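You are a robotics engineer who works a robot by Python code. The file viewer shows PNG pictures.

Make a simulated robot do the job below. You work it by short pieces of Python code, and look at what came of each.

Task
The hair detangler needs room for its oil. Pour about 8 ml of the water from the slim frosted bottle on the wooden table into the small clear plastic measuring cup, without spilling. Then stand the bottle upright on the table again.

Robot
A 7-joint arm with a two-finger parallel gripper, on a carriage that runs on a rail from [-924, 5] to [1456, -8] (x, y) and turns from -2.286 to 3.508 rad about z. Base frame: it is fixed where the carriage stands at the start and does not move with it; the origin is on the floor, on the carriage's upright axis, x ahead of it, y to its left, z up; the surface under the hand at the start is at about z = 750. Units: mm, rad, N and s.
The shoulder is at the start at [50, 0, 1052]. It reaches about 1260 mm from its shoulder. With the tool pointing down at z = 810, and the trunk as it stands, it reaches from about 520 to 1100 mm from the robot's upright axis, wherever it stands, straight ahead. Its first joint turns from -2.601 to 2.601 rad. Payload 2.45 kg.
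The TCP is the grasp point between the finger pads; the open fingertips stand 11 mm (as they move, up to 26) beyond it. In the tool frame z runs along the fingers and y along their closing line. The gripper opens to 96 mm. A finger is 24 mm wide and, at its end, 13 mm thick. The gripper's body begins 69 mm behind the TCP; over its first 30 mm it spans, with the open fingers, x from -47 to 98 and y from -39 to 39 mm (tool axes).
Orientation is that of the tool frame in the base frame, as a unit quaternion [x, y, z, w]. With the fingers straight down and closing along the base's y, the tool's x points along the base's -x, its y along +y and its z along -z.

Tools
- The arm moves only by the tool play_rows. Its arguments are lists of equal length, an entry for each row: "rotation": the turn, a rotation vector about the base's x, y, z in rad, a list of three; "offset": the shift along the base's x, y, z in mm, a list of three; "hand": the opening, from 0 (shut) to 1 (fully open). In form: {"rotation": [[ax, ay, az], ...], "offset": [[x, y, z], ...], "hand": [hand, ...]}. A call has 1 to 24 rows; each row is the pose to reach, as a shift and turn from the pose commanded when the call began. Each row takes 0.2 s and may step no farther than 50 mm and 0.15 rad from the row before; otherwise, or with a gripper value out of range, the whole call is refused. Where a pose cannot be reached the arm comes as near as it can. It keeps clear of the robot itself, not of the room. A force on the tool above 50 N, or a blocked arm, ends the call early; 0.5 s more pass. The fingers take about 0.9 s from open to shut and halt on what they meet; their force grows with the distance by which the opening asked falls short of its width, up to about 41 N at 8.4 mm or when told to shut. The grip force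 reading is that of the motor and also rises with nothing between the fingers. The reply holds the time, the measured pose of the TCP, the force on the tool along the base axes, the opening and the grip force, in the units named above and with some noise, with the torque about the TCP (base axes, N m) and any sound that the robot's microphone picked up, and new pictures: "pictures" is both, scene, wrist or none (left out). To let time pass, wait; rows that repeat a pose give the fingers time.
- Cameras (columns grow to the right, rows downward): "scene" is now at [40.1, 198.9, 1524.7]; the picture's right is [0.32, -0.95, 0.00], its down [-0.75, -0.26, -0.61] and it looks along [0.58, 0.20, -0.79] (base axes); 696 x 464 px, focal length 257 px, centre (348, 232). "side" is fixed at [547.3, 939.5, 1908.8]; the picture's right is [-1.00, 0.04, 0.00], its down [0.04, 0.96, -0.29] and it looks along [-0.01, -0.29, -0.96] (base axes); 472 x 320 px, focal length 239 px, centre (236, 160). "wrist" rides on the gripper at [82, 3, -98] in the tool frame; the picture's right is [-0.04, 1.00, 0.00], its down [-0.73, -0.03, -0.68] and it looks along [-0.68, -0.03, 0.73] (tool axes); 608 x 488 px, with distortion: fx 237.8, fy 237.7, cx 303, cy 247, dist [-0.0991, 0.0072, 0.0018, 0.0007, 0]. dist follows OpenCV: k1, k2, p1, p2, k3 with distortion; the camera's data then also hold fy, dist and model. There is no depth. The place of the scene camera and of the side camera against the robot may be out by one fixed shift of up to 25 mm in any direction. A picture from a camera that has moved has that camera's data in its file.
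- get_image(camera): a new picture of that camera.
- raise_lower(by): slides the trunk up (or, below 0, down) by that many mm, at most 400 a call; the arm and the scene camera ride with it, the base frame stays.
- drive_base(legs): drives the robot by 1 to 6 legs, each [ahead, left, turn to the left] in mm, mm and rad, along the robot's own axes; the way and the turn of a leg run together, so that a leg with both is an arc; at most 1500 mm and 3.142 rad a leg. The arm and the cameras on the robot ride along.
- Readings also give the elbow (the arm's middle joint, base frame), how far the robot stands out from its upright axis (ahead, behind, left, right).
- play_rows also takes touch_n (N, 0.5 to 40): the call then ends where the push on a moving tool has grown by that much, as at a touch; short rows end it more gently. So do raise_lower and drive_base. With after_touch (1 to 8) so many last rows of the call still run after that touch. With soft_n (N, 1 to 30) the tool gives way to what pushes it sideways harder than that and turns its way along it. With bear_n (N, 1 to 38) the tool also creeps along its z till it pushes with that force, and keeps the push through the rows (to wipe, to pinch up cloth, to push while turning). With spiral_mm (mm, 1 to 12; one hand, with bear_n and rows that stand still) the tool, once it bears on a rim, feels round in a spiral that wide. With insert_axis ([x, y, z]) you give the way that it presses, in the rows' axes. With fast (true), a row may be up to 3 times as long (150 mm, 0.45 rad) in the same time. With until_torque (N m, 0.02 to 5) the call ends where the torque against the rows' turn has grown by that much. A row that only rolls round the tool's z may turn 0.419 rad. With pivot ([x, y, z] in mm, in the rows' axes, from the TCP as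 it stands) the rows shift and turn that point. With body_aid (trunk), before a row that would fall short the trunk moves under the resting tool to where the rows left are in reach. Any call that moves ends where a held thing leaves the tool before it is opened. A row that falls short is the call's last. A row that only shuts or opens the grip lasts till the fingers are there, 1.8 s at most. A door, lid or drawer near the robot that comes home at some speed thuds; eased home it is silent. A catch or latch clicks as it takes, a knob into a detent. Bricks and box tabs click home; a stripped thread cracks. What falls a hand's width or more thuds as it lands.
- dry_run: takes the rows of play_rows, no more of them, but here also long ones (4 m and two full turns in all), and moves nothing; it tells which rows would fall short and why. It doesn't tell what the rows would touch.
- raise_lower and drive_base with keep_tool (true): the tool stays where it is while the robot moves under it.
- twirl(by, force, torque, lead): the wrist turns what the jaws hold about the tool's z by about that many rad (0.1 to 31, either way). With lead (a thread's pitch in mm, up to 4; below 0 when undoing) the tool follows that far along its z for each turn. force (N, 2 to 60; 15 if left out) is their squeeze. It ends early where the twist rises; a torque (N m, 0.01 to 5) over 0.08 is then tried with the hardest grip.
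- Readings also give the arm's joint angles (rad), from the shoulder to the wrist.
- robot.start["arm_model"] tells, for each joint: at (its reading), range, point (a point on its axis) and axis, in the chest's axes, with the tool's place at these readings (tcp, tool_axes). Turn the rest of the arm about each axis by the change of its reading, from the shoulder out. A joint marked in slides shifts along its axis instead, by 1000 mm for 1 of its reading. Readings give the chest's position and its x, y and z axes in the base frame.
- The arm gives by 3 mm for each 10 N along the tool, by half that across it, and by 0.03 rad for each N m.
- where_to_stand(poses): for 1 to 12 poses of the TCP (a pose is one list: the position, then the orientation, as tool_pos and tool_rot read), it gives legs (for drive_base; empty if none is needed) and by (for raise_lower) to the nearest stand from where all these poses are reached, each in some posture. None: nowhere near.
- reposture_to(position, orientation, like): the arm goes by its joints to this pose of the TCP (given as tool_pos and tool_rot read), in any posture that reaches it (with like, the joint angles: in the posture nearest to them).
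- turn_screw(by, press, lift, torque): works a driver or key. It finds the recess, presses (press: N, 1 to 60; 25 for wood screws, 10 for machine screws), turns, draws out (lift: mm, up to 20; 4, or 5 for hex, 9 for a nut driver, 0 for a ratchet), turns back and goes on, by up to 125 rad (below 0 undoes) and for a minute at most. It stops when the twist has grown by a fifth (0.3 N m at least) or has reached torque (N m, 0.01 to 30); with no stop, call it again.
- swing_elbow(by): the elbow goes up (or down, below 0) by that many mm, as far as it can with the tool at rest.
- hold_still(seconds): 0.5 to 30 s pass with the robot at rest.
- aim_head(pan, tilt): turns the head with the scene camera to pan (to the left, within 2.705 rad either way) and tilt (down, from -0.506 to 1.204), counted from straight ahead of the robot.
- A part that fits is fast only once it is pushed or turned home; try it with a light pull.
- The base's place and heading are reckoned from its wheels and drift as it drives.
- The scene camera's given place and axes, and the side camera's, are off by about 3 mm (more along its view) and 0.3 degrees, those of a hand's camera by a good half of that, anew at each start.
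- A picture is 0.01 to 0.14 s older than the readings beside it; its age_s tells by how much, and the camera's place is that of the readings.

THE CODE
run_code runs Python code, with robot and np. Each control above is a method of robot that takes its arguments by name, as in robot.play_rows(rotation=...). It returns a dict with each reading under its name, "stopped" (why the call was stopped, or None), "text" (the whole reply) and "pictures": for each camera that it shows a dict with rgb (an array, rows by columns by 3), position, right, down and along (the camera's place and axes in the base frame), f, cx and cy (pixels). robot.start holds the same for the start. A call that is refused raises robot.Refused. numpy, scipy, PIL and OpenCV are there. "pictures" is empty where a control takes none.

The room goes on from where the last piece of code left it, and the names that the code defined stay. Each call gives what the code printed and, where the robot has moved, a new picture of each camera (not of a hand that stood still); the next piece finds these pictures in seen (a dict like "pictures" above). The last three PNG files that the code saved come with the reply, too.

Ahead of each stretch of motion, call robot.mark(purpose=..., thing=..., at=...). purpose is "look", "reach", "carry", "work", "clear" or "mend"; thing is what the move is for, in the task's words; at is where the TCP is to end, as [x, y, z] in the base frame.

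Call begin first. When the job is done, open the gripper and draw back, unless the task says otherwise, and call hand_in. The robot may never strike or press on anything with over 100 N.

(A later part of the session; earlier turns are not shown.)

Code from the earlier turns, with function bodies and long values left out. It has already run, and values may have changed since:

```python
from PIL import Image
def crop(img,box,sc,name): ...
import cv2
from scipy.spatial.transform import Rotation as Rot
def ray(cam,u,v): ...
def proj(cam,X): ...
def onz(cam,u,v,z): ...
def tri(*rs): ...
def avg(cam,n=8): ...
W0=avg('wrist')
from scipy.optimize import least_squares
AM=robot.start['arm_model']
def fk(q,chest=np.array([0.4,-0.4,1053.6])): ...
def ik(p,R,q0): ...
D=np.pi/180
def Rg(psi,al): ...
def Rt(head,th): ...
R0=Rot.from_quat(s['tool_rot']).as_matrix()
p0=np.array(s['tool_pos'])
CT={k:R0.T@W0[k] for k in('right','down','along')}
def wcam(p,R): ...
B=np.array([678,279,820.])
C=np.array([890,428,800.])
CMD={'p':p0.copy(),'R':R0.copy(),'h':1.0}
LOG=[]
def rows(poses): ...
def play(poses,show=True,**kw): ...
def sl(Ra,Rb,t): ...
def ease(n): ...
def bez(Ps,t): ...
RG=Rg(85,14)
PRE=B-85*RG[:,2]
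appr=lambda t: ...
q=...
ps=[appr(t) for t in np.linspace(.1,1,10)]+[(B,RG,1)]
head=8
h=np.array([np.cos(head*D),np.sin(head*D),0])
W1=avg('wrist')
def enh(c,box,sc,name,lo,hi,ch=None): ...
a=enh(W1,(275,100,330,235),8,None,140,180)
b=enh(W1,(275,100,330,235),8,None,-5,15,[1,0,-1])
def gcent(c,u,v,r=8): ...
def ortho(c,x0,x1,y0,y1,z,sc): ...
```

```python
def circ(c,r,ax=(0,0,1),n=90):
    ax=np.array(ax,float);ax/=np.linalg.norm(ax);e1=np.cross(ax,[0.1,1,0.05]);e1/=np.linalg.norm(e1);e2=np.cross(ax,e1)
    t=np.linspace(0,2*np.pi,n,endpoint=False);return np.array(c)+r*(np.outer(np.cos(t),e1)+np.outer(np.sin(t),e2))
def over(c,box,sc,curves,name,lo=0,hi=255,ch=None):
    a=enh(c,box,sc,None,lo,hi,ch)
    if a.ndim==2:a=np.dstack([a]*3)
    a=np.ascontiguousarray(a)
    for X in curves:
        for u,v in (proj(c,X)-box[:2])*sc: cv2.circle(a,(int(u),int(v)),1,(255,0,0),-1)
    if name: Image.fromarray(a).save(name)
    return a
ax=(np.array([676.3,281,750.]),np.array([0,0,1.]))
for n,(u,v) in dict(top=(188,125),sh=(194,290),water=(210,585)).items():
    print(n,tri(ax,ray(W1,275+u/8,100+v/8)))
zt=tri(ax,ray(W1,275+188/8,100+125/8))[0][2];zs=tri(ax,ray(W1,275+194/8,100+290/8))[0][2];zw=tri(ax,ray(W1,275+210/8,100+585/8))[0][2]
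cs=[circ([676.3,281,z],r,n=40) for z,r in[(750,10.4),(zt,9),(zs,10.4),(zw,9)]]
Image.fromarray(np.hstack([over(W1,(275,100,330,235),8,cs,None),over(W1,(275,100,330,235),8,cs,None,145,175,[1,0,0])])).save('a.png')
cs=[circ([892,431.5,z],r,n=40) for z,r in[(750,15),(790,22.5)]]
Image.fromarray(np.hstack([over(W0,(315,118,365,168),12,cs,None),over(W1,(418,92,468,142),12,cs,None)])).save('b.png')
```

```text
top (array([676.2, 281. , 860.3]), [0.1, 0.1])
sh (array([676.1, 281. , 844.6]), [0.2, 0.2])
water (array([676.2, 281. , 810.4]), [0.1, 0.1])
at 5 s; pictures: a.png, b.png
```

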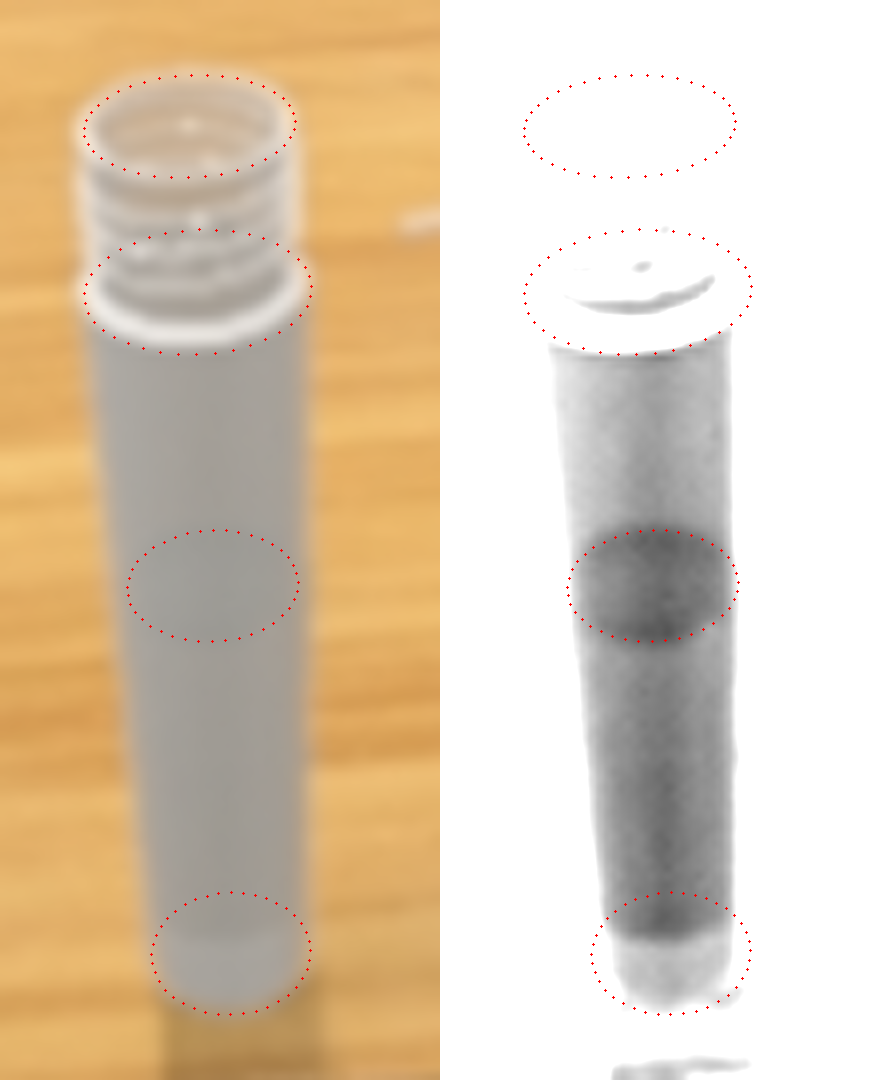

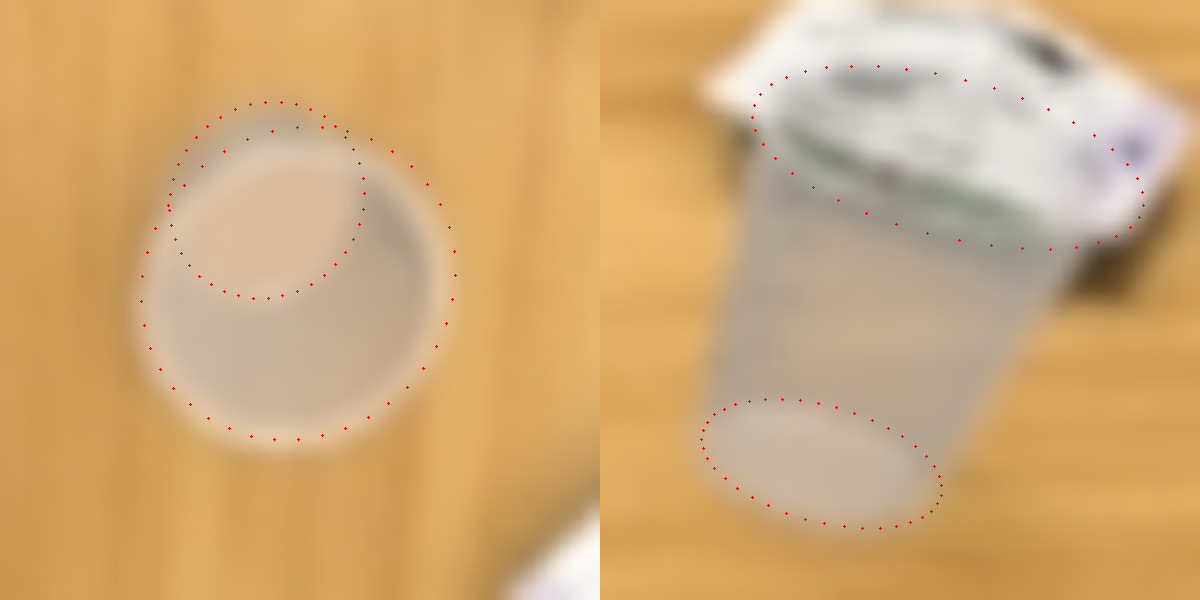

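```python
B=np.array([676.3,281,808.])
robot.mark(purpose='reach',thing='slim frosted bottle',at=B.tolist())
pa=CMD['p'].copy();pb=B+[1.0,0,0.8]
r=play([(bez([pa,pb-35*RG[:,2],pb],t),RG,1-0.6*t) for t in ease(8)])
W2=avg('wrist')
cs=[circ([676.3,281,z],rr,n=40) for z,rr in[(750,10.2),(zt,9),(zs,10.2),(zw,9.2)]]
Image.fromarray(np.hstack([over(W2,(245,70,365,310),5,cs+[[r['tool_pos']]],None),over(W2,(245,70,365,310),5,cs,None,130,185,[1,0,0])])).save('a.png')
```

```text
time_s: 6.8
tool_pos: [677.9, 280.8, 808.4]
tool_rot: [0.58, 0.533, 0.454, -0.415]
wrist_force: [-0.5, -0.2, 0.6]
ft_torque: [-0.04, -0.05, 0.0]
grip_width: 38.1
grasp_force: 0.0
joint angles: [-0.119, 1.267, 0.091, 0.091, 1.393, -1.306, 1.312]
elbow: [567.4, 59.8, 889.2]
joints allow a turn about the tool's z of: [1.571, -4.189]
trunk travel left (down, up): [-557.0, 153.0]
robot x, y, heading: [-0.6, -1.1, -0.004]
stands out: [1666.0, 1135.0, 324.0, 219.0]
chest position: [0.4, -0.3, 1053.6]
chest axes: [[1.0, 0.0, 0.0], [0.0, 1.0, -0.0001], [0.0, 0.0001, 1.0]]
head pan, tilt: [0.328, 0.915]
err [ 0.6 -0.2 -0.4] [-0.001 -0.003  0.001]
at 7 s; pictures: scene, wrist, side, a.png
```

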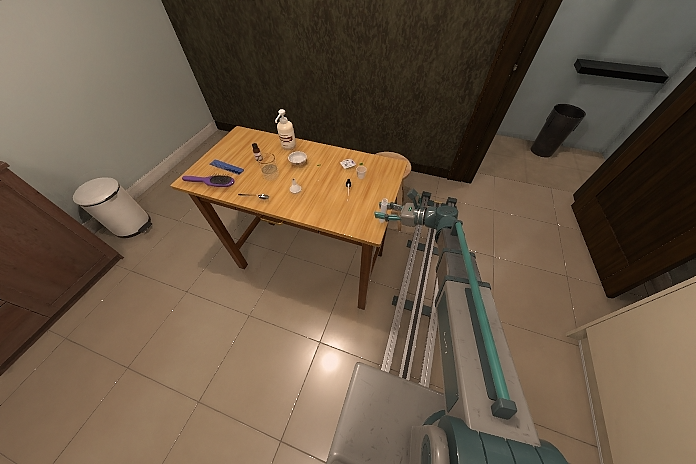

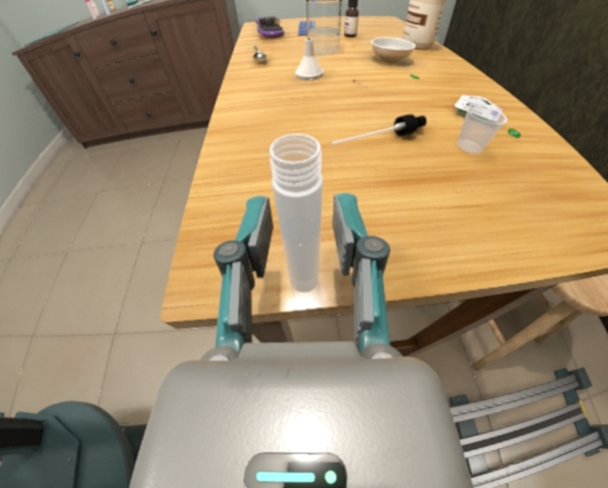

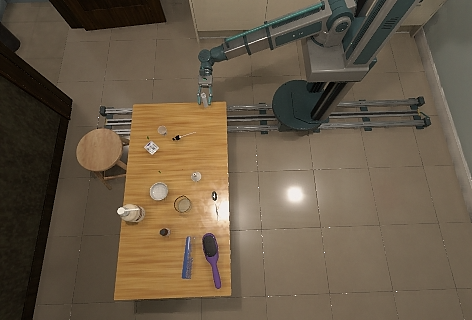

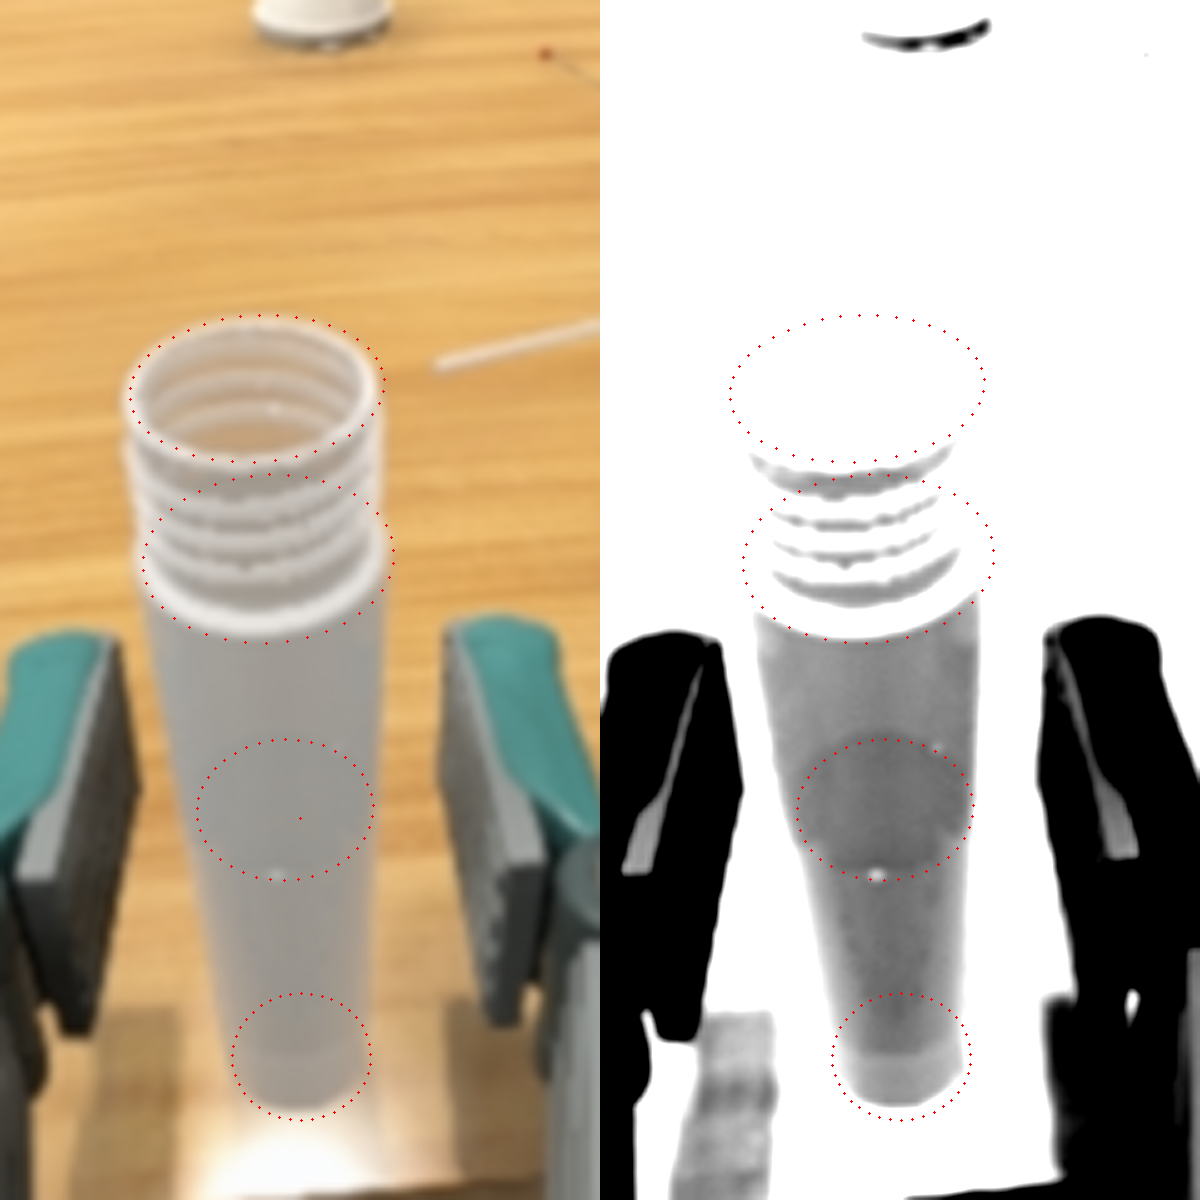

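```python
pa=CMD['p'].copy();pb=pa+[-1.2,0.1,0]
r=play([(pb,RG,0.31),(pb,RG,0.24),(pb,RG,0.165),(pb,RG,0.165)])
W3=avg('wrist')
cs=[circ([676.0,281,z],rr,n=40) for z,rr in[(750,10.2),(zt,9),(zs,10.2),(zw,9.2)]]
Image.fromarray(np.hstack([over(W3,(255,120,355,310),6,cs+[[r['tool_pos']]],None),over(W3,(255,120,355,310),6,[],None,135,175,[1,0,0])])).save('a.png')
rG=r;pG=CMD['p'].copy()
```

```text
time_s: 8.1
tool_pos: [675.3, 282.3, 808.1]
tool_rot: [0.58, 0.533, 0.454, -0.415]
wrist_force: [-0.4, -0.4, 0.5]
mean force: [-0.03, 0.11, 0.28]
ft_torque: [0.02, 0.01, -0.02]
grip_width: 20.3
grasp_force: 16.2
joint angles: [-0.119, 1.265, 0.091, 0.091, 1.393, -1.306, 1.312]
elbow: [561.5, 59.3, 891.8]
joints allow a turn about the tool's z of: [1.571, -4.189]
trunk travel left (down, up): [-557.0, 153.0]
robot x, y, heading: [-0.6, -1.1, -0.004]
stands out: [1666.0, 1135.0, 324.0, 219.0]
chest position: [0.4, -0.4, 1053.6]
chest axes: [[1.0, 0.0, 0.0], [0.0, 1.0, 0.0], [0.0, 0.0, 1.0]]
head pan, tilt: [0.328, 0.915]
err [-0.8  1.2 -0.7] [-0.001 -0.003  0.001]
at 8 s; pictures: scene, wrist, side, a.png
```

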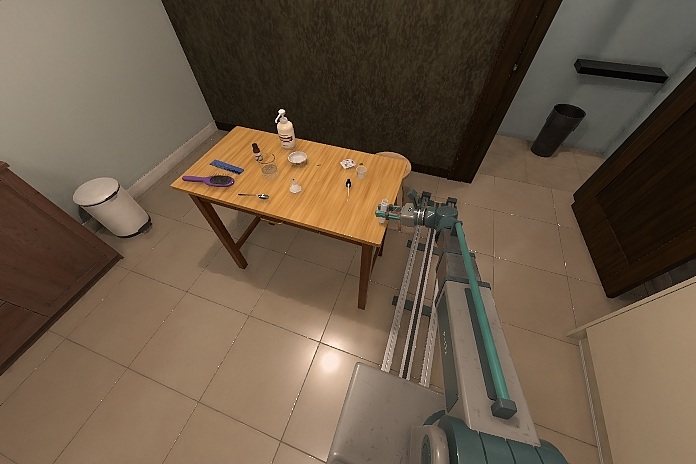

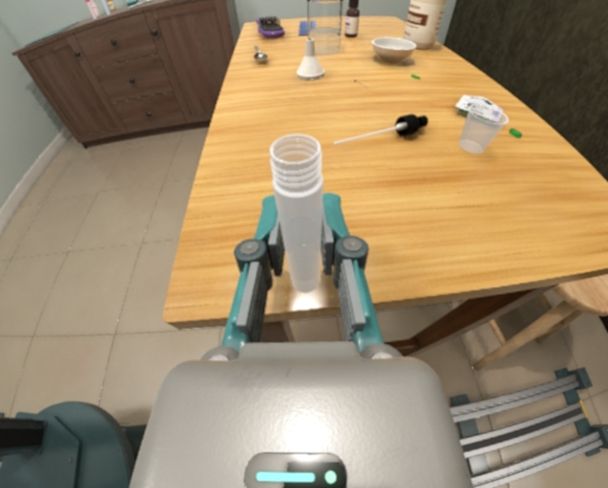

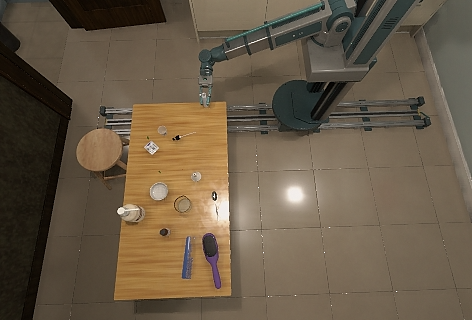

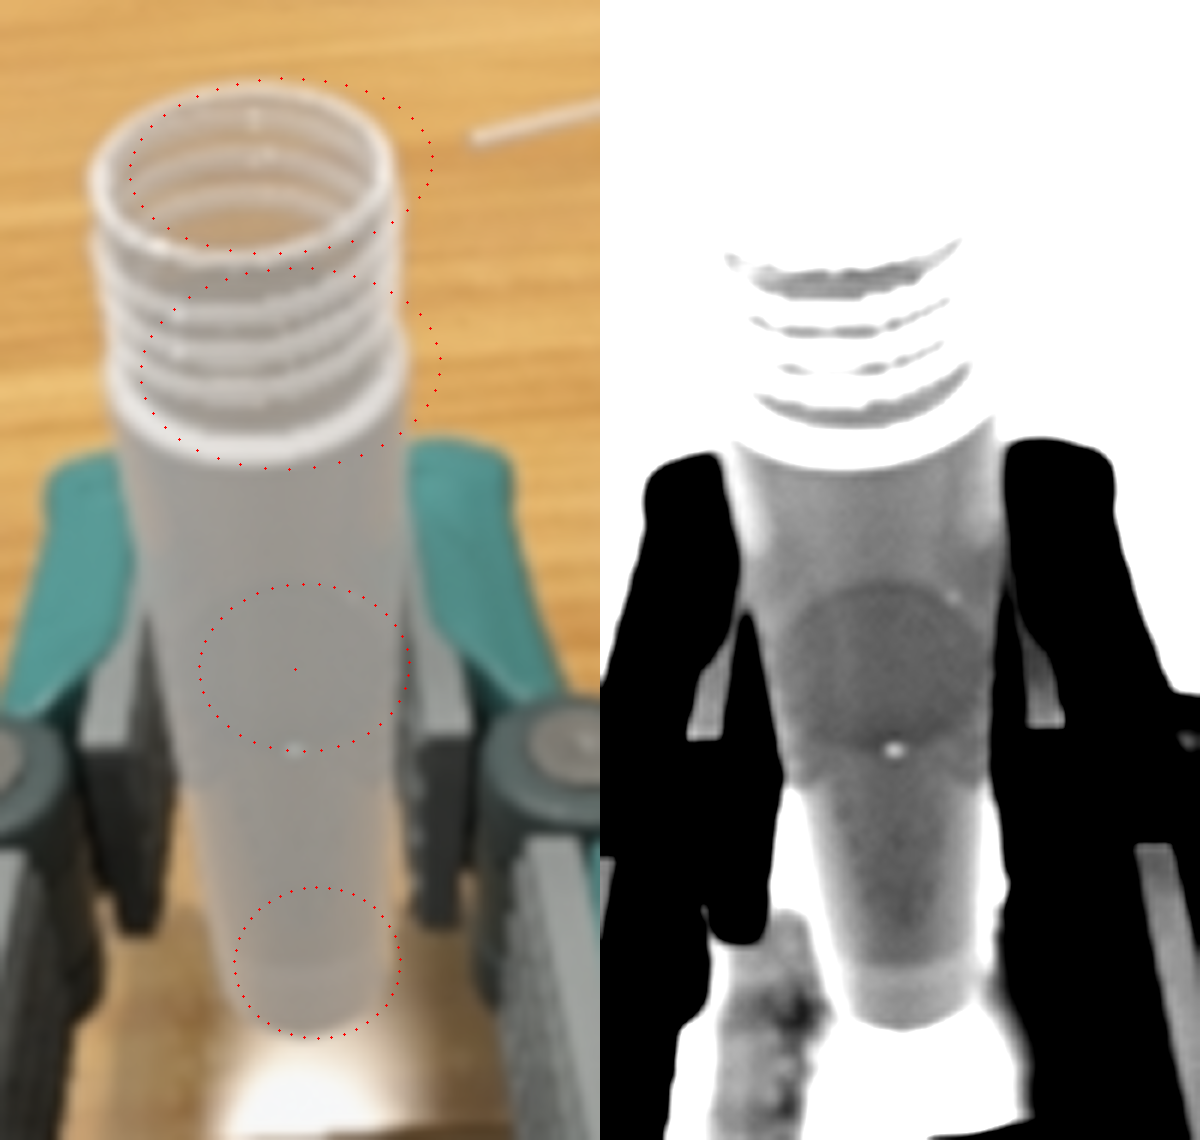

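```python
def avg(cam,n=8):
    cs=[robot.get_image(camera=cam)['pictures'][cam] for i in range(n)]
    c=dict(cs[-1]); c['flt']=np.mean([x['rgb'].astype(float) for x in cs],0); c['rgb']=np.clip(c['flt']+.5,0,255).astype(np.uint8)
    for k in('position','right','down','along'): c[k]=np.mean([x[k] for x in cs],0)
    c['sd']=np.std([x['position'] for x in cs],0); c['isd']=np.std([x['rgb'].astype(float) for x in cs],0).mean()
    return c
W3=avg('wrist',16);print(W3['position'],W3['sd'],W3['isd'])
for W,r_,pc in[(W1,LOG[0],PRE),(W2,LOG[1],B+[1,0,.8]),(W3,LOG[2],pG)]:
    print(RG.T@(W['position']-r_['tool_pos']),RG.T@(W['position']-pc),RG.T@W['along'],RG.T@W['right'])
print(CT)
def vol(th,Ri=9.3,rn=7.7,head=0,H=110,hs=95,z0=1):
    z=np.arange(z0,H,.25)+.125;R=np.where(z<hs,Ri,rn)
    x0=rn-head/np.sin(th*D)-(H-z)/np.tan(th*D)
    c=np.clip(x0/R,-1,1);return (R*R*(np.arccos(c)-c*np.sqrt(1-c*c))).sum()*.25/1000
for th in range(76,93): print(th,[round(vol(th,head=h),1) for h in(0,1,2,3)])
```

```text
[670.9 205.5 910.3] [0. 0. 0.] 6.505436718268142
[ 81.184   4.168 -98.905] [ 79.887   2.375 -98.887] [-0.678 -0.024  0.734] [-0.036  0.999 -0.001]
[ 80.044   1.846 -97.279] [ 79.62    2.461 -97.324] [-0.677 -0.025  0.735] [-0.038  0.999 -0.   ]
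[ 80.563   2.31  -99.332] [ 80.156   1.409 -98.07 ] [-0.679 -0.025  0.734] [-0.038  0.999 -0.001]
{'right': array([-0.04 ,  0.999,  0.   ]), 'down': array([-0.734, -0.029, -0.678]), 'along': array([-0.678, -0.027,  0.735]), 'position': array([ 82.9,   2.2, -97.2])}
76 [np.float64(20.9), np.float64(21.9), np.float64(22.8), np.float64(23.7)]
77 [np.float64(20.2), np.float64(21.3), np.float64(22.3), np.float64(23.2)]
78 [np.float64(19.4), np.float64(20.6), np.float64(21.7), np.float64(22.7)]
79 [np.float64(18.5), np.float64(19.8), np.float64(21.0), np.float64(22.1)]
80 [np.float64(17.4), np.float64(18.8), np.float64(20.1), np.float64(21.4)]
81 [np.float64(16.1), np.float64(17.6), np.float64(19.1), np.float64(20.5)]
82 [np.float64(14.5), np.float64(16.2), np.float64(17.8), np.float64(19.4)]
83 [np.float64(12.7), np.float64(14.5), np.float64(16.3), np.float64(18.0)]
84 [np.float64(10.9), np.float64(12.7), np.float64(14.5), np.float64(16.3)]
85 [np.float64(9.0), np.float64(10.8), np.float64(12.6), np.float64(14.5)]
86 [np.float64(7.2), np.float64(8.9), np.float64(10.8), np.float64(12.6)]
87 [np.float64(5.4), np.float64(7.1), np.float64(8.9), np.float64(10.7)]
88 [np.float64(3.8), np.float64(5.3), np.float64(7.0), np.float64(8.9)]
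89 [np.float64(2.3), np.float64(3.7), np.float64(5.3), np.float64(7.0)]
90 [np.float64(1.1), np.float64(2.2), np.float64(3.7), np.float64(5.3)]
91 [np.float64(0.3), np.float64(1.1), np.float64(2.3), np.float64(3.7)]
92 [np.float64(0.1), np.float64(0.4), np.float64(1.2), np.float64(2.4)]
at 8 s; pictures: none, as the robot has not moved
```

```python
CT['position']=np.array([80.7,2.3,-98.2])
for k in('right','down','along'):
    v=np.mean([RG.T@W[k] for W in(W1,W2,W3)]+[R0.T@W0[k]],0);CT[k]=v/np.linalg.norm(v)
def withpose(W,p,R):
    c=dict(W);c.update(wcam(p,R));return c
G3=withpose(W3,np.zeros(3),RG)
def fitcirc(c,pts,x0,r,ax=(0,0,1)):
    pts=np.array(pts,float)
    def f(x):
        uv=proj(c,circ(x,r,ax,720));return np.min(np.linalg.norm(uv[None]-pts[:,None],axis=2),1)
    o=least_squares(f,x0,diff_step=None,x_scale=1.0,method='trf',jac='3-point');return o.x,o.fun.round(2)
pp=lambda L:[(255+u/6,120+v/6) for u,v in L]
print(fitcirc(G3,pp([(90,185),(397,165),(262,84),(240,265),(140,112),(350,103),(130,240),(355,232)]),[-1,0,52],9.0))
print(fitcirc(G3,pp([(107,375),(408,355),(255,468),(150,440),(370,432)]),[-1,0,36],10.2))
print(fitcirc(G3,pp([(222,965),(388,960),(303,1034),(245,1012),(365,1010)]),[-1,0,-58],10.2))
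M0=np.array([-1.0,0,51.6])
head=15;RP=Rg(90,14)
hv=np.array([np.cos(head*D),np.sin(head*D),0]);nv=np.array([-hv[1],hv[0],0])
Mt=RG.T@M0;At=RG.T@np.array([0,0,1.]);Lt=Mt+RP.T@(9*hv)
C=np.array([892,431.5,790.]);HG=0.165
def pour(th,lip):
    R=Rt(head,th)@RP;return (np.array(lip)-R@Lt,R,HG)
ps=[(pG+[0,0,40],RG,HG)]+[pour(th,C-4*hv+[0,0,dz]) for th,dz in[(68,24),(78,10),(85,7),(90,7),(94,7)]]
q=np.array(rG['joint angles'])
for p,R,h_ in ps:
    q=ik(p,R,q);cs=np.array([[x,y,z] for x in(-47,98) for y in(-39,39) for z in(-69,-99)])
    print(q,p.round(),'low',(p+cs@R.T)[:,2].min().round(),'tip',(p+R@[0,23,26]).round(),'base',(p+R@(Mt-110*At)).round(),proj(wcam(p,R),[C,C-[0,0,40]]).round().tolist())
print(robot.dry_run(**rows(ps))['text'])
over(G3,(255,120,355,310),6,[circ(M0-[0,0,d],rr,n=40) for d,rr in[(0,9),(0,7.7),(15.7,10.2),(110,10.2),(50,9.2)]],'a.png');
```

```text
(array([-1.603, -1.972, 53.094]), array([0.19, 0.14, 0.09, 0.21, 0.07, 0.18, 0.1 , 0.16]))
(array([-1.443, -0.301, 37.013]), array([0.14, 0.08, 0.06, 0.22, 0.19]))
(array([ -0.735,   0.341, -57.345]), array([0.03, 0.01, 0.05, 0.05, 0.04]))
[-0.118  1.327  0.085  0.085  1.377 -1.318  1.377] [676. 281. 849.] low 820.0 tip [701. 304. 843.] base [675. 281. 790.] [[473.0, 146.0], [458.0, 172.0]]
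[-0.258  1.371  0.228  0.228  1.219 -1.638  2.578] [839. 417. 802.] low 775.0 tip [839. 436. 773.] base [786. 403. 781.] [[377.0, 145.0], [440.0, 161.0]]
[-0.258  1.362  0.234  0.234  1.233 -1.694  2.734] [838. 417. 797.] low 774.0 tip [833. 435. 768.] base [782. 402. 786.] [[349.0, 134.0], [431.0, 139.0]]
[-0.258  1.362  0.238  0.238  1.25  -1.733  2.851] [838. 417. 800.] low 781.0 tip [829. 434. 771.] base [782. 402. 796.] [[340.0, 132.0], [431.0, 126.0]]
[-0.258  1.363  0.241  0.241  1.264 -1.761  2.936] [838. 417. 805.] low 779.0 tip [827. 433. 776.] base [782. 402. 806.] [[340.0, 130.0], [435.0, 116.0]]
[-0.258  1.364  0.243  0.243  1.278 -1.782  3.005] [839. 417. 809.] low 774.0 tip [826. 433. 780.] base [783. 402. 814.] [[339.0, 129.0], [437.0, 109.0]]
every row is in reach
at 8 s; pictures: scene, wrist, side, a.png
```

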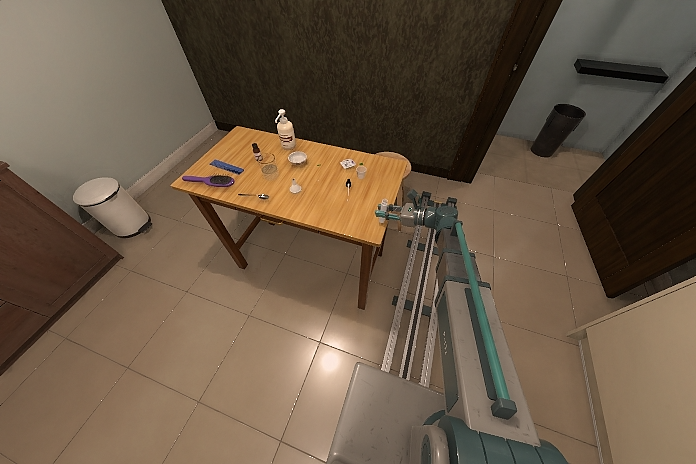

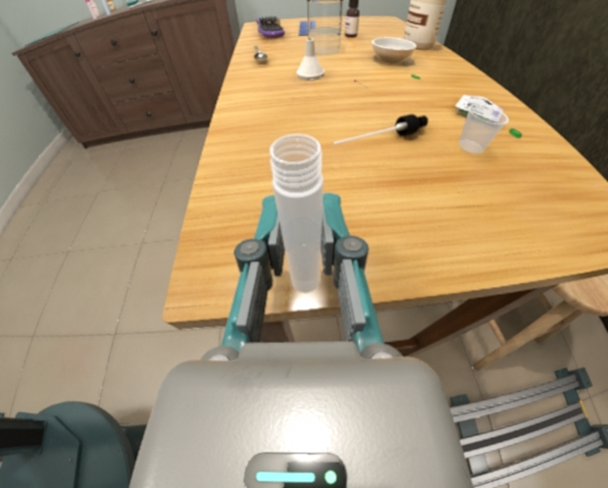

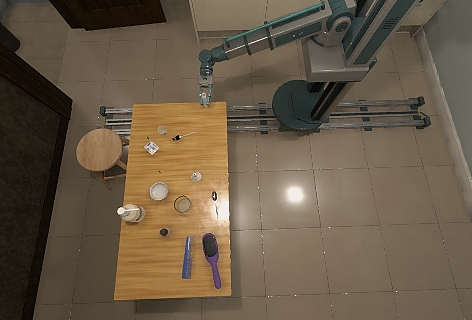

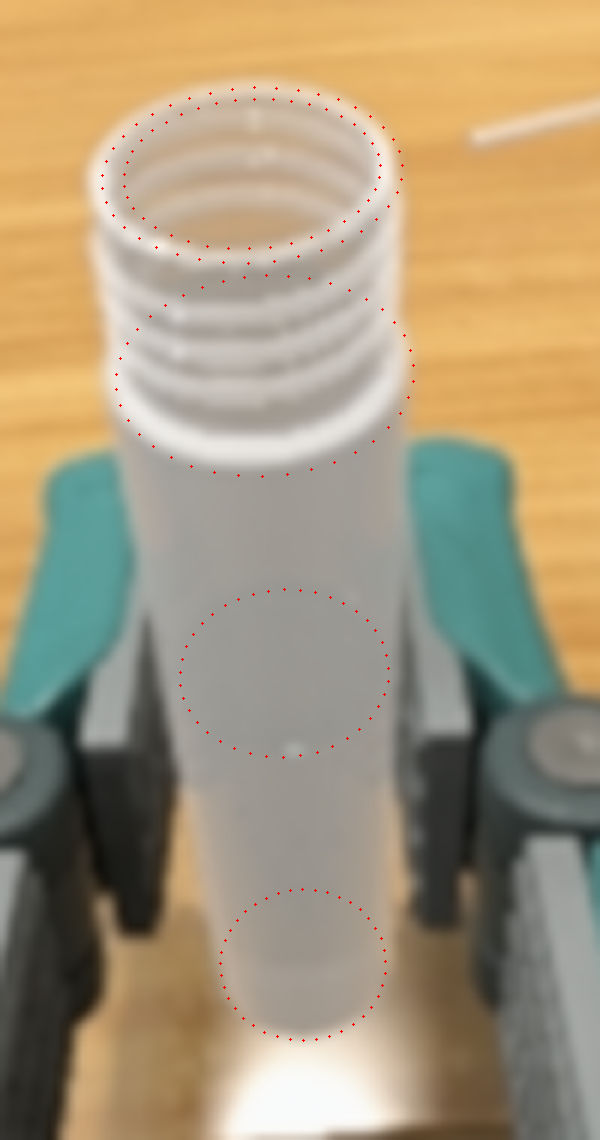

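```python
M0=np.array([-1.5,-0.5,52.2]);Mt=RG.T@M0;Lt=Mt+RP.T@(9*hv)
lipA=C-6*hv+[0,0,24];pe,Re,_=pour(68,lipA)
robot.mark(purpose='carry',thing='slim frosted bottle to the measuring cup',at=pe.round(1).tolist())
ps=[];n=24
for i,t in enumerate(ease(n)):
    u=np.clip(((i+1)/n-0.3)/0.7,0,1);u=u*u*(3-2*u)
    ps.append((bez([pG,pG+[0,0,75],pe+[-45,-25,45],pe],t),Rt(head,68*u)@Rg(85+5*t,14),HG))
print([int((p+R@(Mt-110*At))[2]) for p,R,_ in ps])
r=play(ps)
W4=avg('wrist',16)
c=withpose(W4,CMD['p'],CMD['R'])
def bot(p,R): return [circ(p+R@(Mt-d*At),rr,R@At,n=40) for d,rr in[(0,9),(15.7,10.2),(110,10.2)]]
over(c,(250,70,480,310),5,bot(CMD['p'],CMD['R'])+[circ(C,22.5),circ(C-[0,0,40],15)],'a.png');
```

```text
[752, 755, 760, 765, 772, 778, 783, 788, 791, 793, 794, 794, 793, 791, 789, 787, 785, 784, 782, 782, 781, 781, 781, 781]
time_s: 13.4
tool_pos: [835.9, 417.8, 800.2]
tool_rot: [0.76, 0.289, -0.02, -0.581]
wrist_force: [-0.3, -0.4, -0.3]
ft_torque: [0.01, 0.0, 0.03]
grip_width: 20.3
grasp_force: 15.8
joint angles: [-0.258, 1.37, 0.227, 0.227, 1.22, -1.635, 2.578]
elbow: [819.9, 204.9, 891.0]
joints allow a turn about the tool's z of: [0.349, -5.585]
trunk travel left (down, up): [-557.0, 153.0]
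robot x, y, heading: [-0.6, -1.1, -0.004]
stands out: [1666.0, 1135.0, 450.0, 219.0]
chest position: [0.4, -0.4, 1053.6]
chest axes: [[1.0, 0.0, 0.0], [0.0, 1.0, 0.0], [0.0, 0.0, 1.0]]
head pan, tilt: [0.328, 0.915]
err [-0.804  0.876 -1.14 ] [ 0.    -0.    -0.002]
at 13 s; pictures: scene, wrist, side, a.png
```

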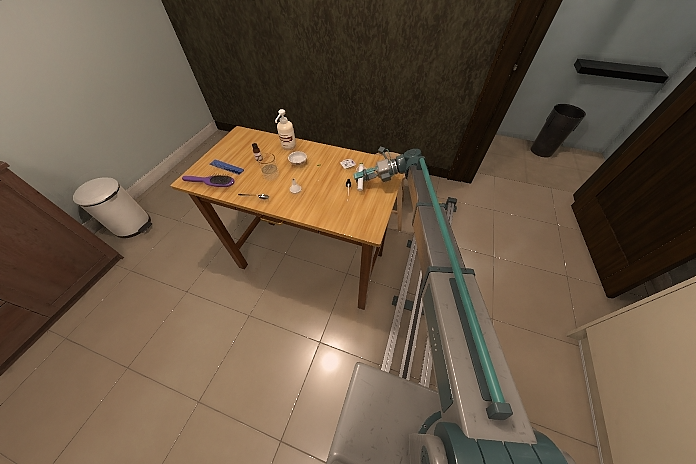

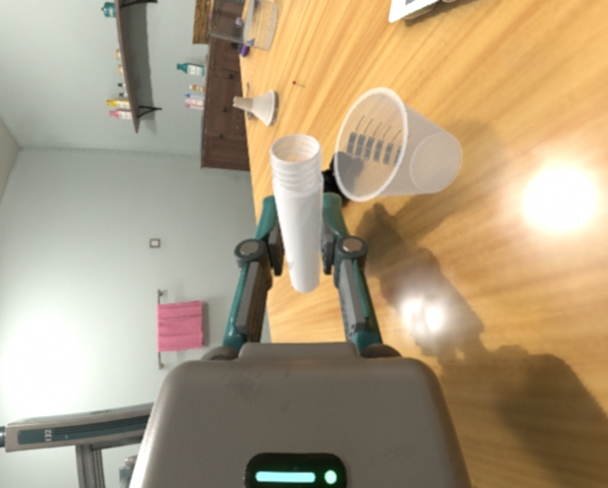

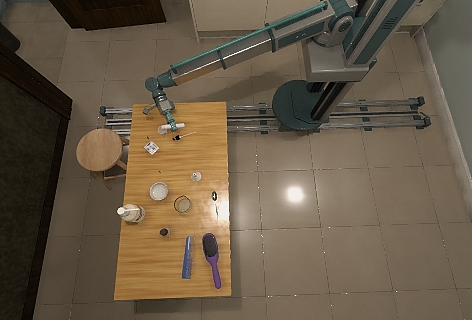

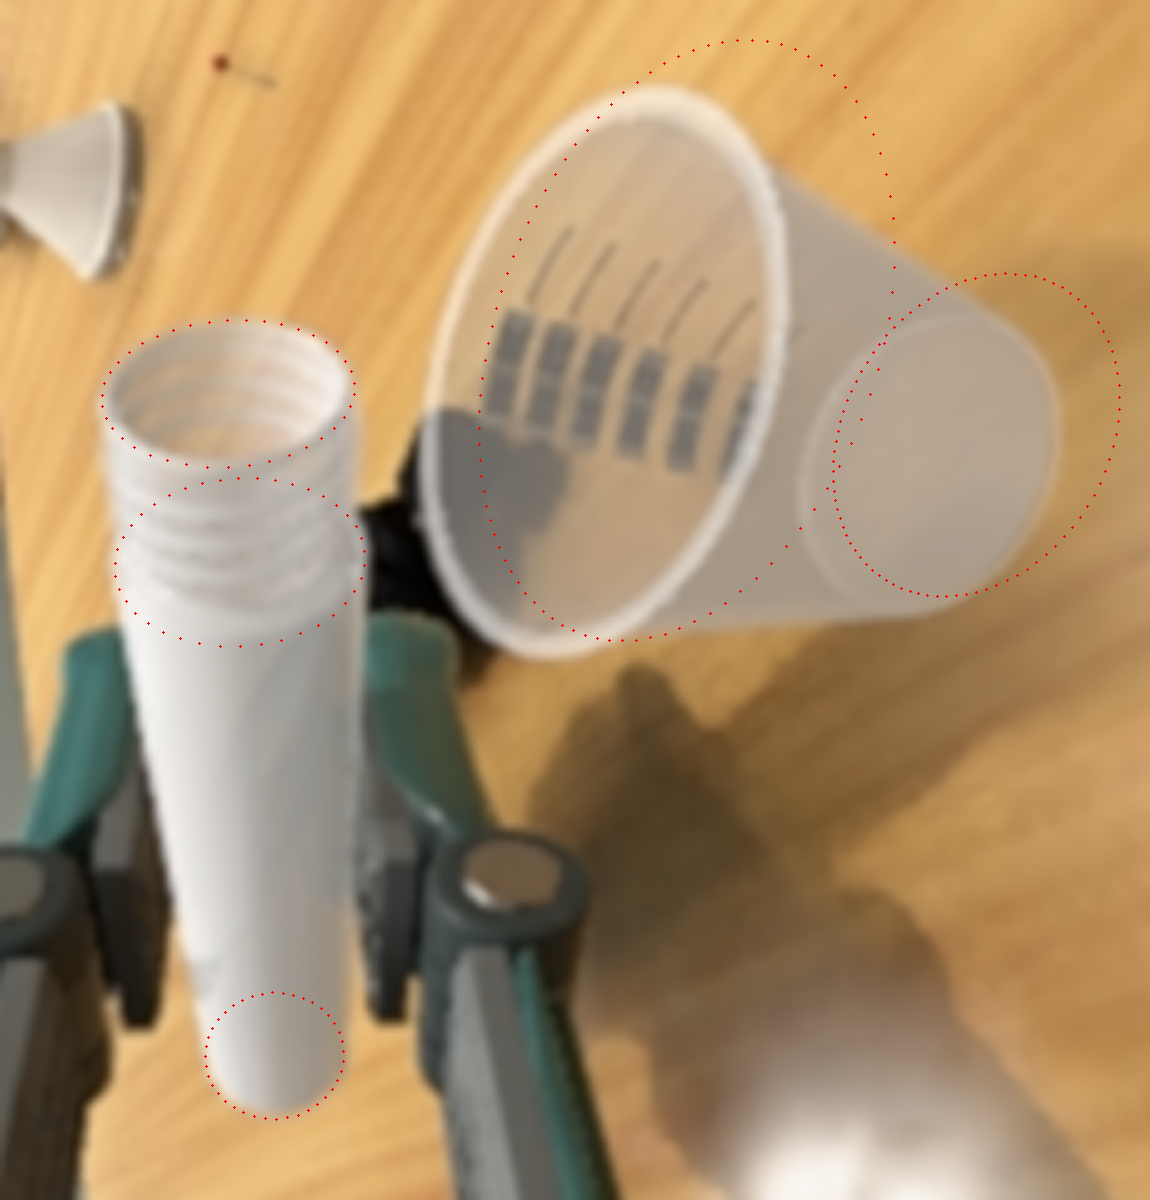

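```python
pp4=lambda L:np.array([(250+u/5,70+v/5) for u,v in L])
rim4=pp4([(660,85),(740,120),(785,220),(790,310),(770,440),(720,555),(640,632),(545,660),(465,615),(422,520),(425,380),(455,270),(510,175),(580,108)])
base4=pp4([(975,315),(1040,355),(1060,430),(1035,525),(985,585),(905,615),(825,575),(799,490),(825,400),(890,335)])
def dcirc(c,pts,x,r):
    P=np.array([onz(c,u,v,x[2]) for u,v in pts]);d=np.linalg.norm(P-c['position'],axis=1)
    return (np.linalg.norm(P[:,:2]-x[:2],axis=1)-r)/d*238
c4=withpose(W4,CMD['p'],CMD['R'])
for zb in(749,750,751,752,753,754):
    o=least_squares(lambda x:np.r_[dcirc(c4,rim4,x[:3],x[3]),dcirc(c4,base4,np.r_[x[:2],zb],x[4])],[892,431,790,22,15])
    print(zb,o.x,np.sqrt(np.mean(o.fun**2)).round(2))
for n_,W in(('0',W0),('1',W1),('2',W2),('3',W3)): print(n_,proj(W,[[790,620,751]]))
crop(W2['rgb'],(445,90,525,160),12,'a.png')
enh(W4,(325,80,470,210),8,'b.png',120,215);
```

```text
749 [886.297 432.659 792.991  22.697  14.696] 0.59
750 [886.809 432.058 793.579  22.484  14.559] 0.59
751 [887.321 431.456 794.166  22.271  14.421] 0.59
752 [887.833 430.854 794.754  22.059  14.283] 0.59
753 [888.345 430.253 795.342  21.846  14.145] 0.59
754 [888.856 429.651 795.929  21.633  14.008] 0.59
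0 [[452.178  74.672]]
1 [[344.745  81.573]]
2 [[353.683  81.866]]
3 [[354.849  81.496]]
at 13 s; pictures: a.png, b.png
```

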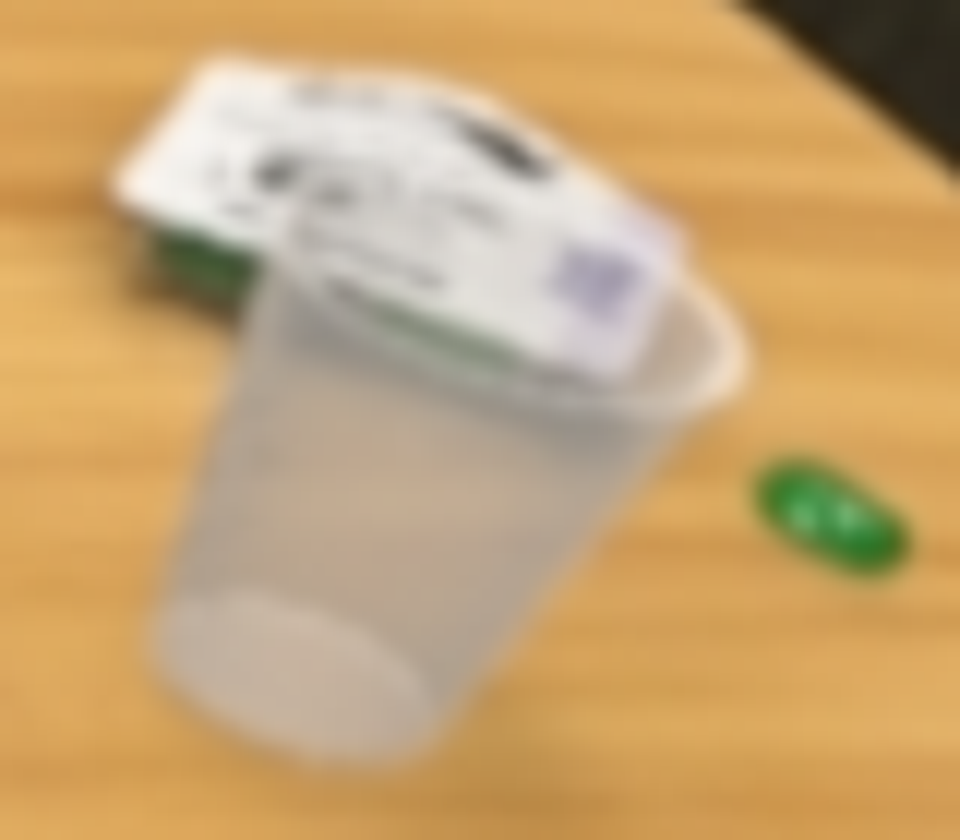

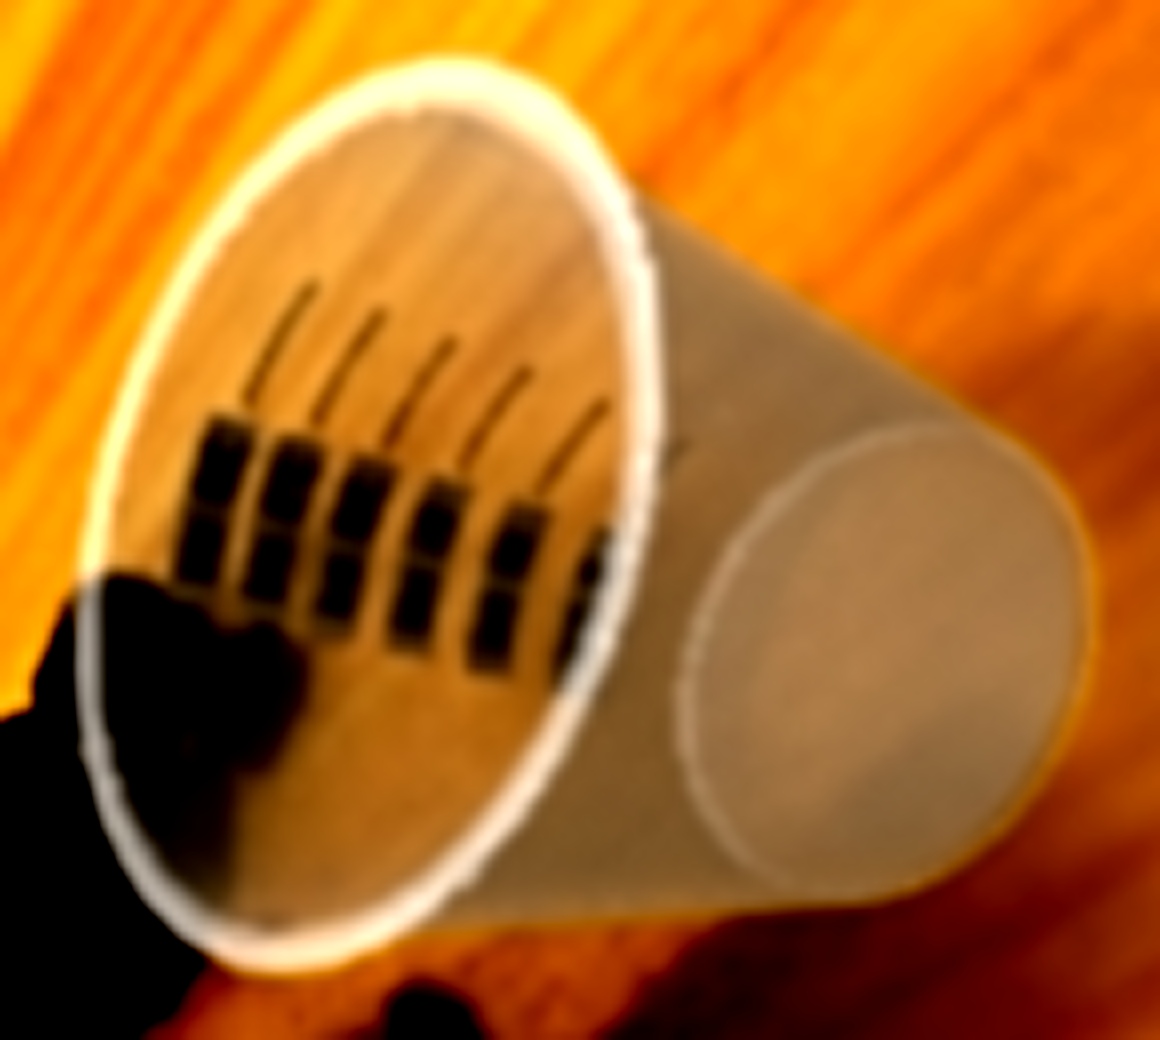

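```python
C=np.array([887.5,431.3,794.3]);ZB=751.3
def rin(h): return 13.9+(20.0-13.9)*h/43
def cupvol(h):
    z=np.linspace(0.8,h,200);return np.trapezoid(np.pi*rin(z)**2,z)/1000
for u,v in[(278,340),(345,367),(417,392),(492,418),(572,447),(677,450)]:
    hs=np.arange(0,43,.05);e=[np.linalg.norm(onz(c4,325+u/8,80+v/8,ZB+h)[:2]-C[:2])-rin(h)-.5 for h in hs]
    i=np.argmax(np.array(e)<0);print(round(hs[i],1),round(cupvol(hs[i]),1))
lipB=C+[0,0,11]
robot.mark(purpose='work',thing='pour water from the bottle into the measuring cup',at=pour(86,C+[0,0,8])[0].round(1).tolist())
r=play([pour(68+10*t,lipA+(lipB-lipA)*t) for t in ease(8)])
W5=avg('wrist',16);c5=withpose(W5,CMD['p'],CMD['R'])
over(c5,(250,60,480,300),5,bot(CMD['p'],CMD['R'])+[circ(C,22.2),circ(C-[0,0,43],14.4)],'a.png');
enh(W5,(260,60,470,300),5,'b.png',120,215);
```

```text
36.2 30.6
31.6 25.5
26.6 20.4
21.1 15.3
15.0 10.1
8.5 5.1
time_s: 15.3
tool_pos: [834.9, 418.1, 799.4]
tool_rot: [0.769, 0.238, -0.088, -0.587]
wrist_force: [0.8, 0.6, -0.5]
ft_torque: [0.02, -0.06, 0.0]
grip_width: 20.3
grasp_force: 15.6
joint angles: [-0.258, 1.365, 0.232, 0.232, 1.236, -1.691, 2.735]
elbow: [832.9, 209.1, 884.0]
joints allow a turn about the tool's z of: [0.175, -5.76]
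trunk travel left (down, up): [-557.0, 153.0]
robot x, y, heading: [-0.6, -1.1, -0.004]
stands out: [1666.0, 1135.0, 450.0, 219.0]
chest position: [0.4, -0.4, 1053.6]
chest axes: [[1.0, 0.0, 0.0], [0.0, 1.0, 0.0], [0.0, 0.0, 1.0]]
head pan, tilt: [0.328, 0.915]
err [-1.727  0.191 -2.32 ] [ 0.002 -0.003 -0.006]
at 16 s; pictures: scene, wrist, side, a.png, b.png
```

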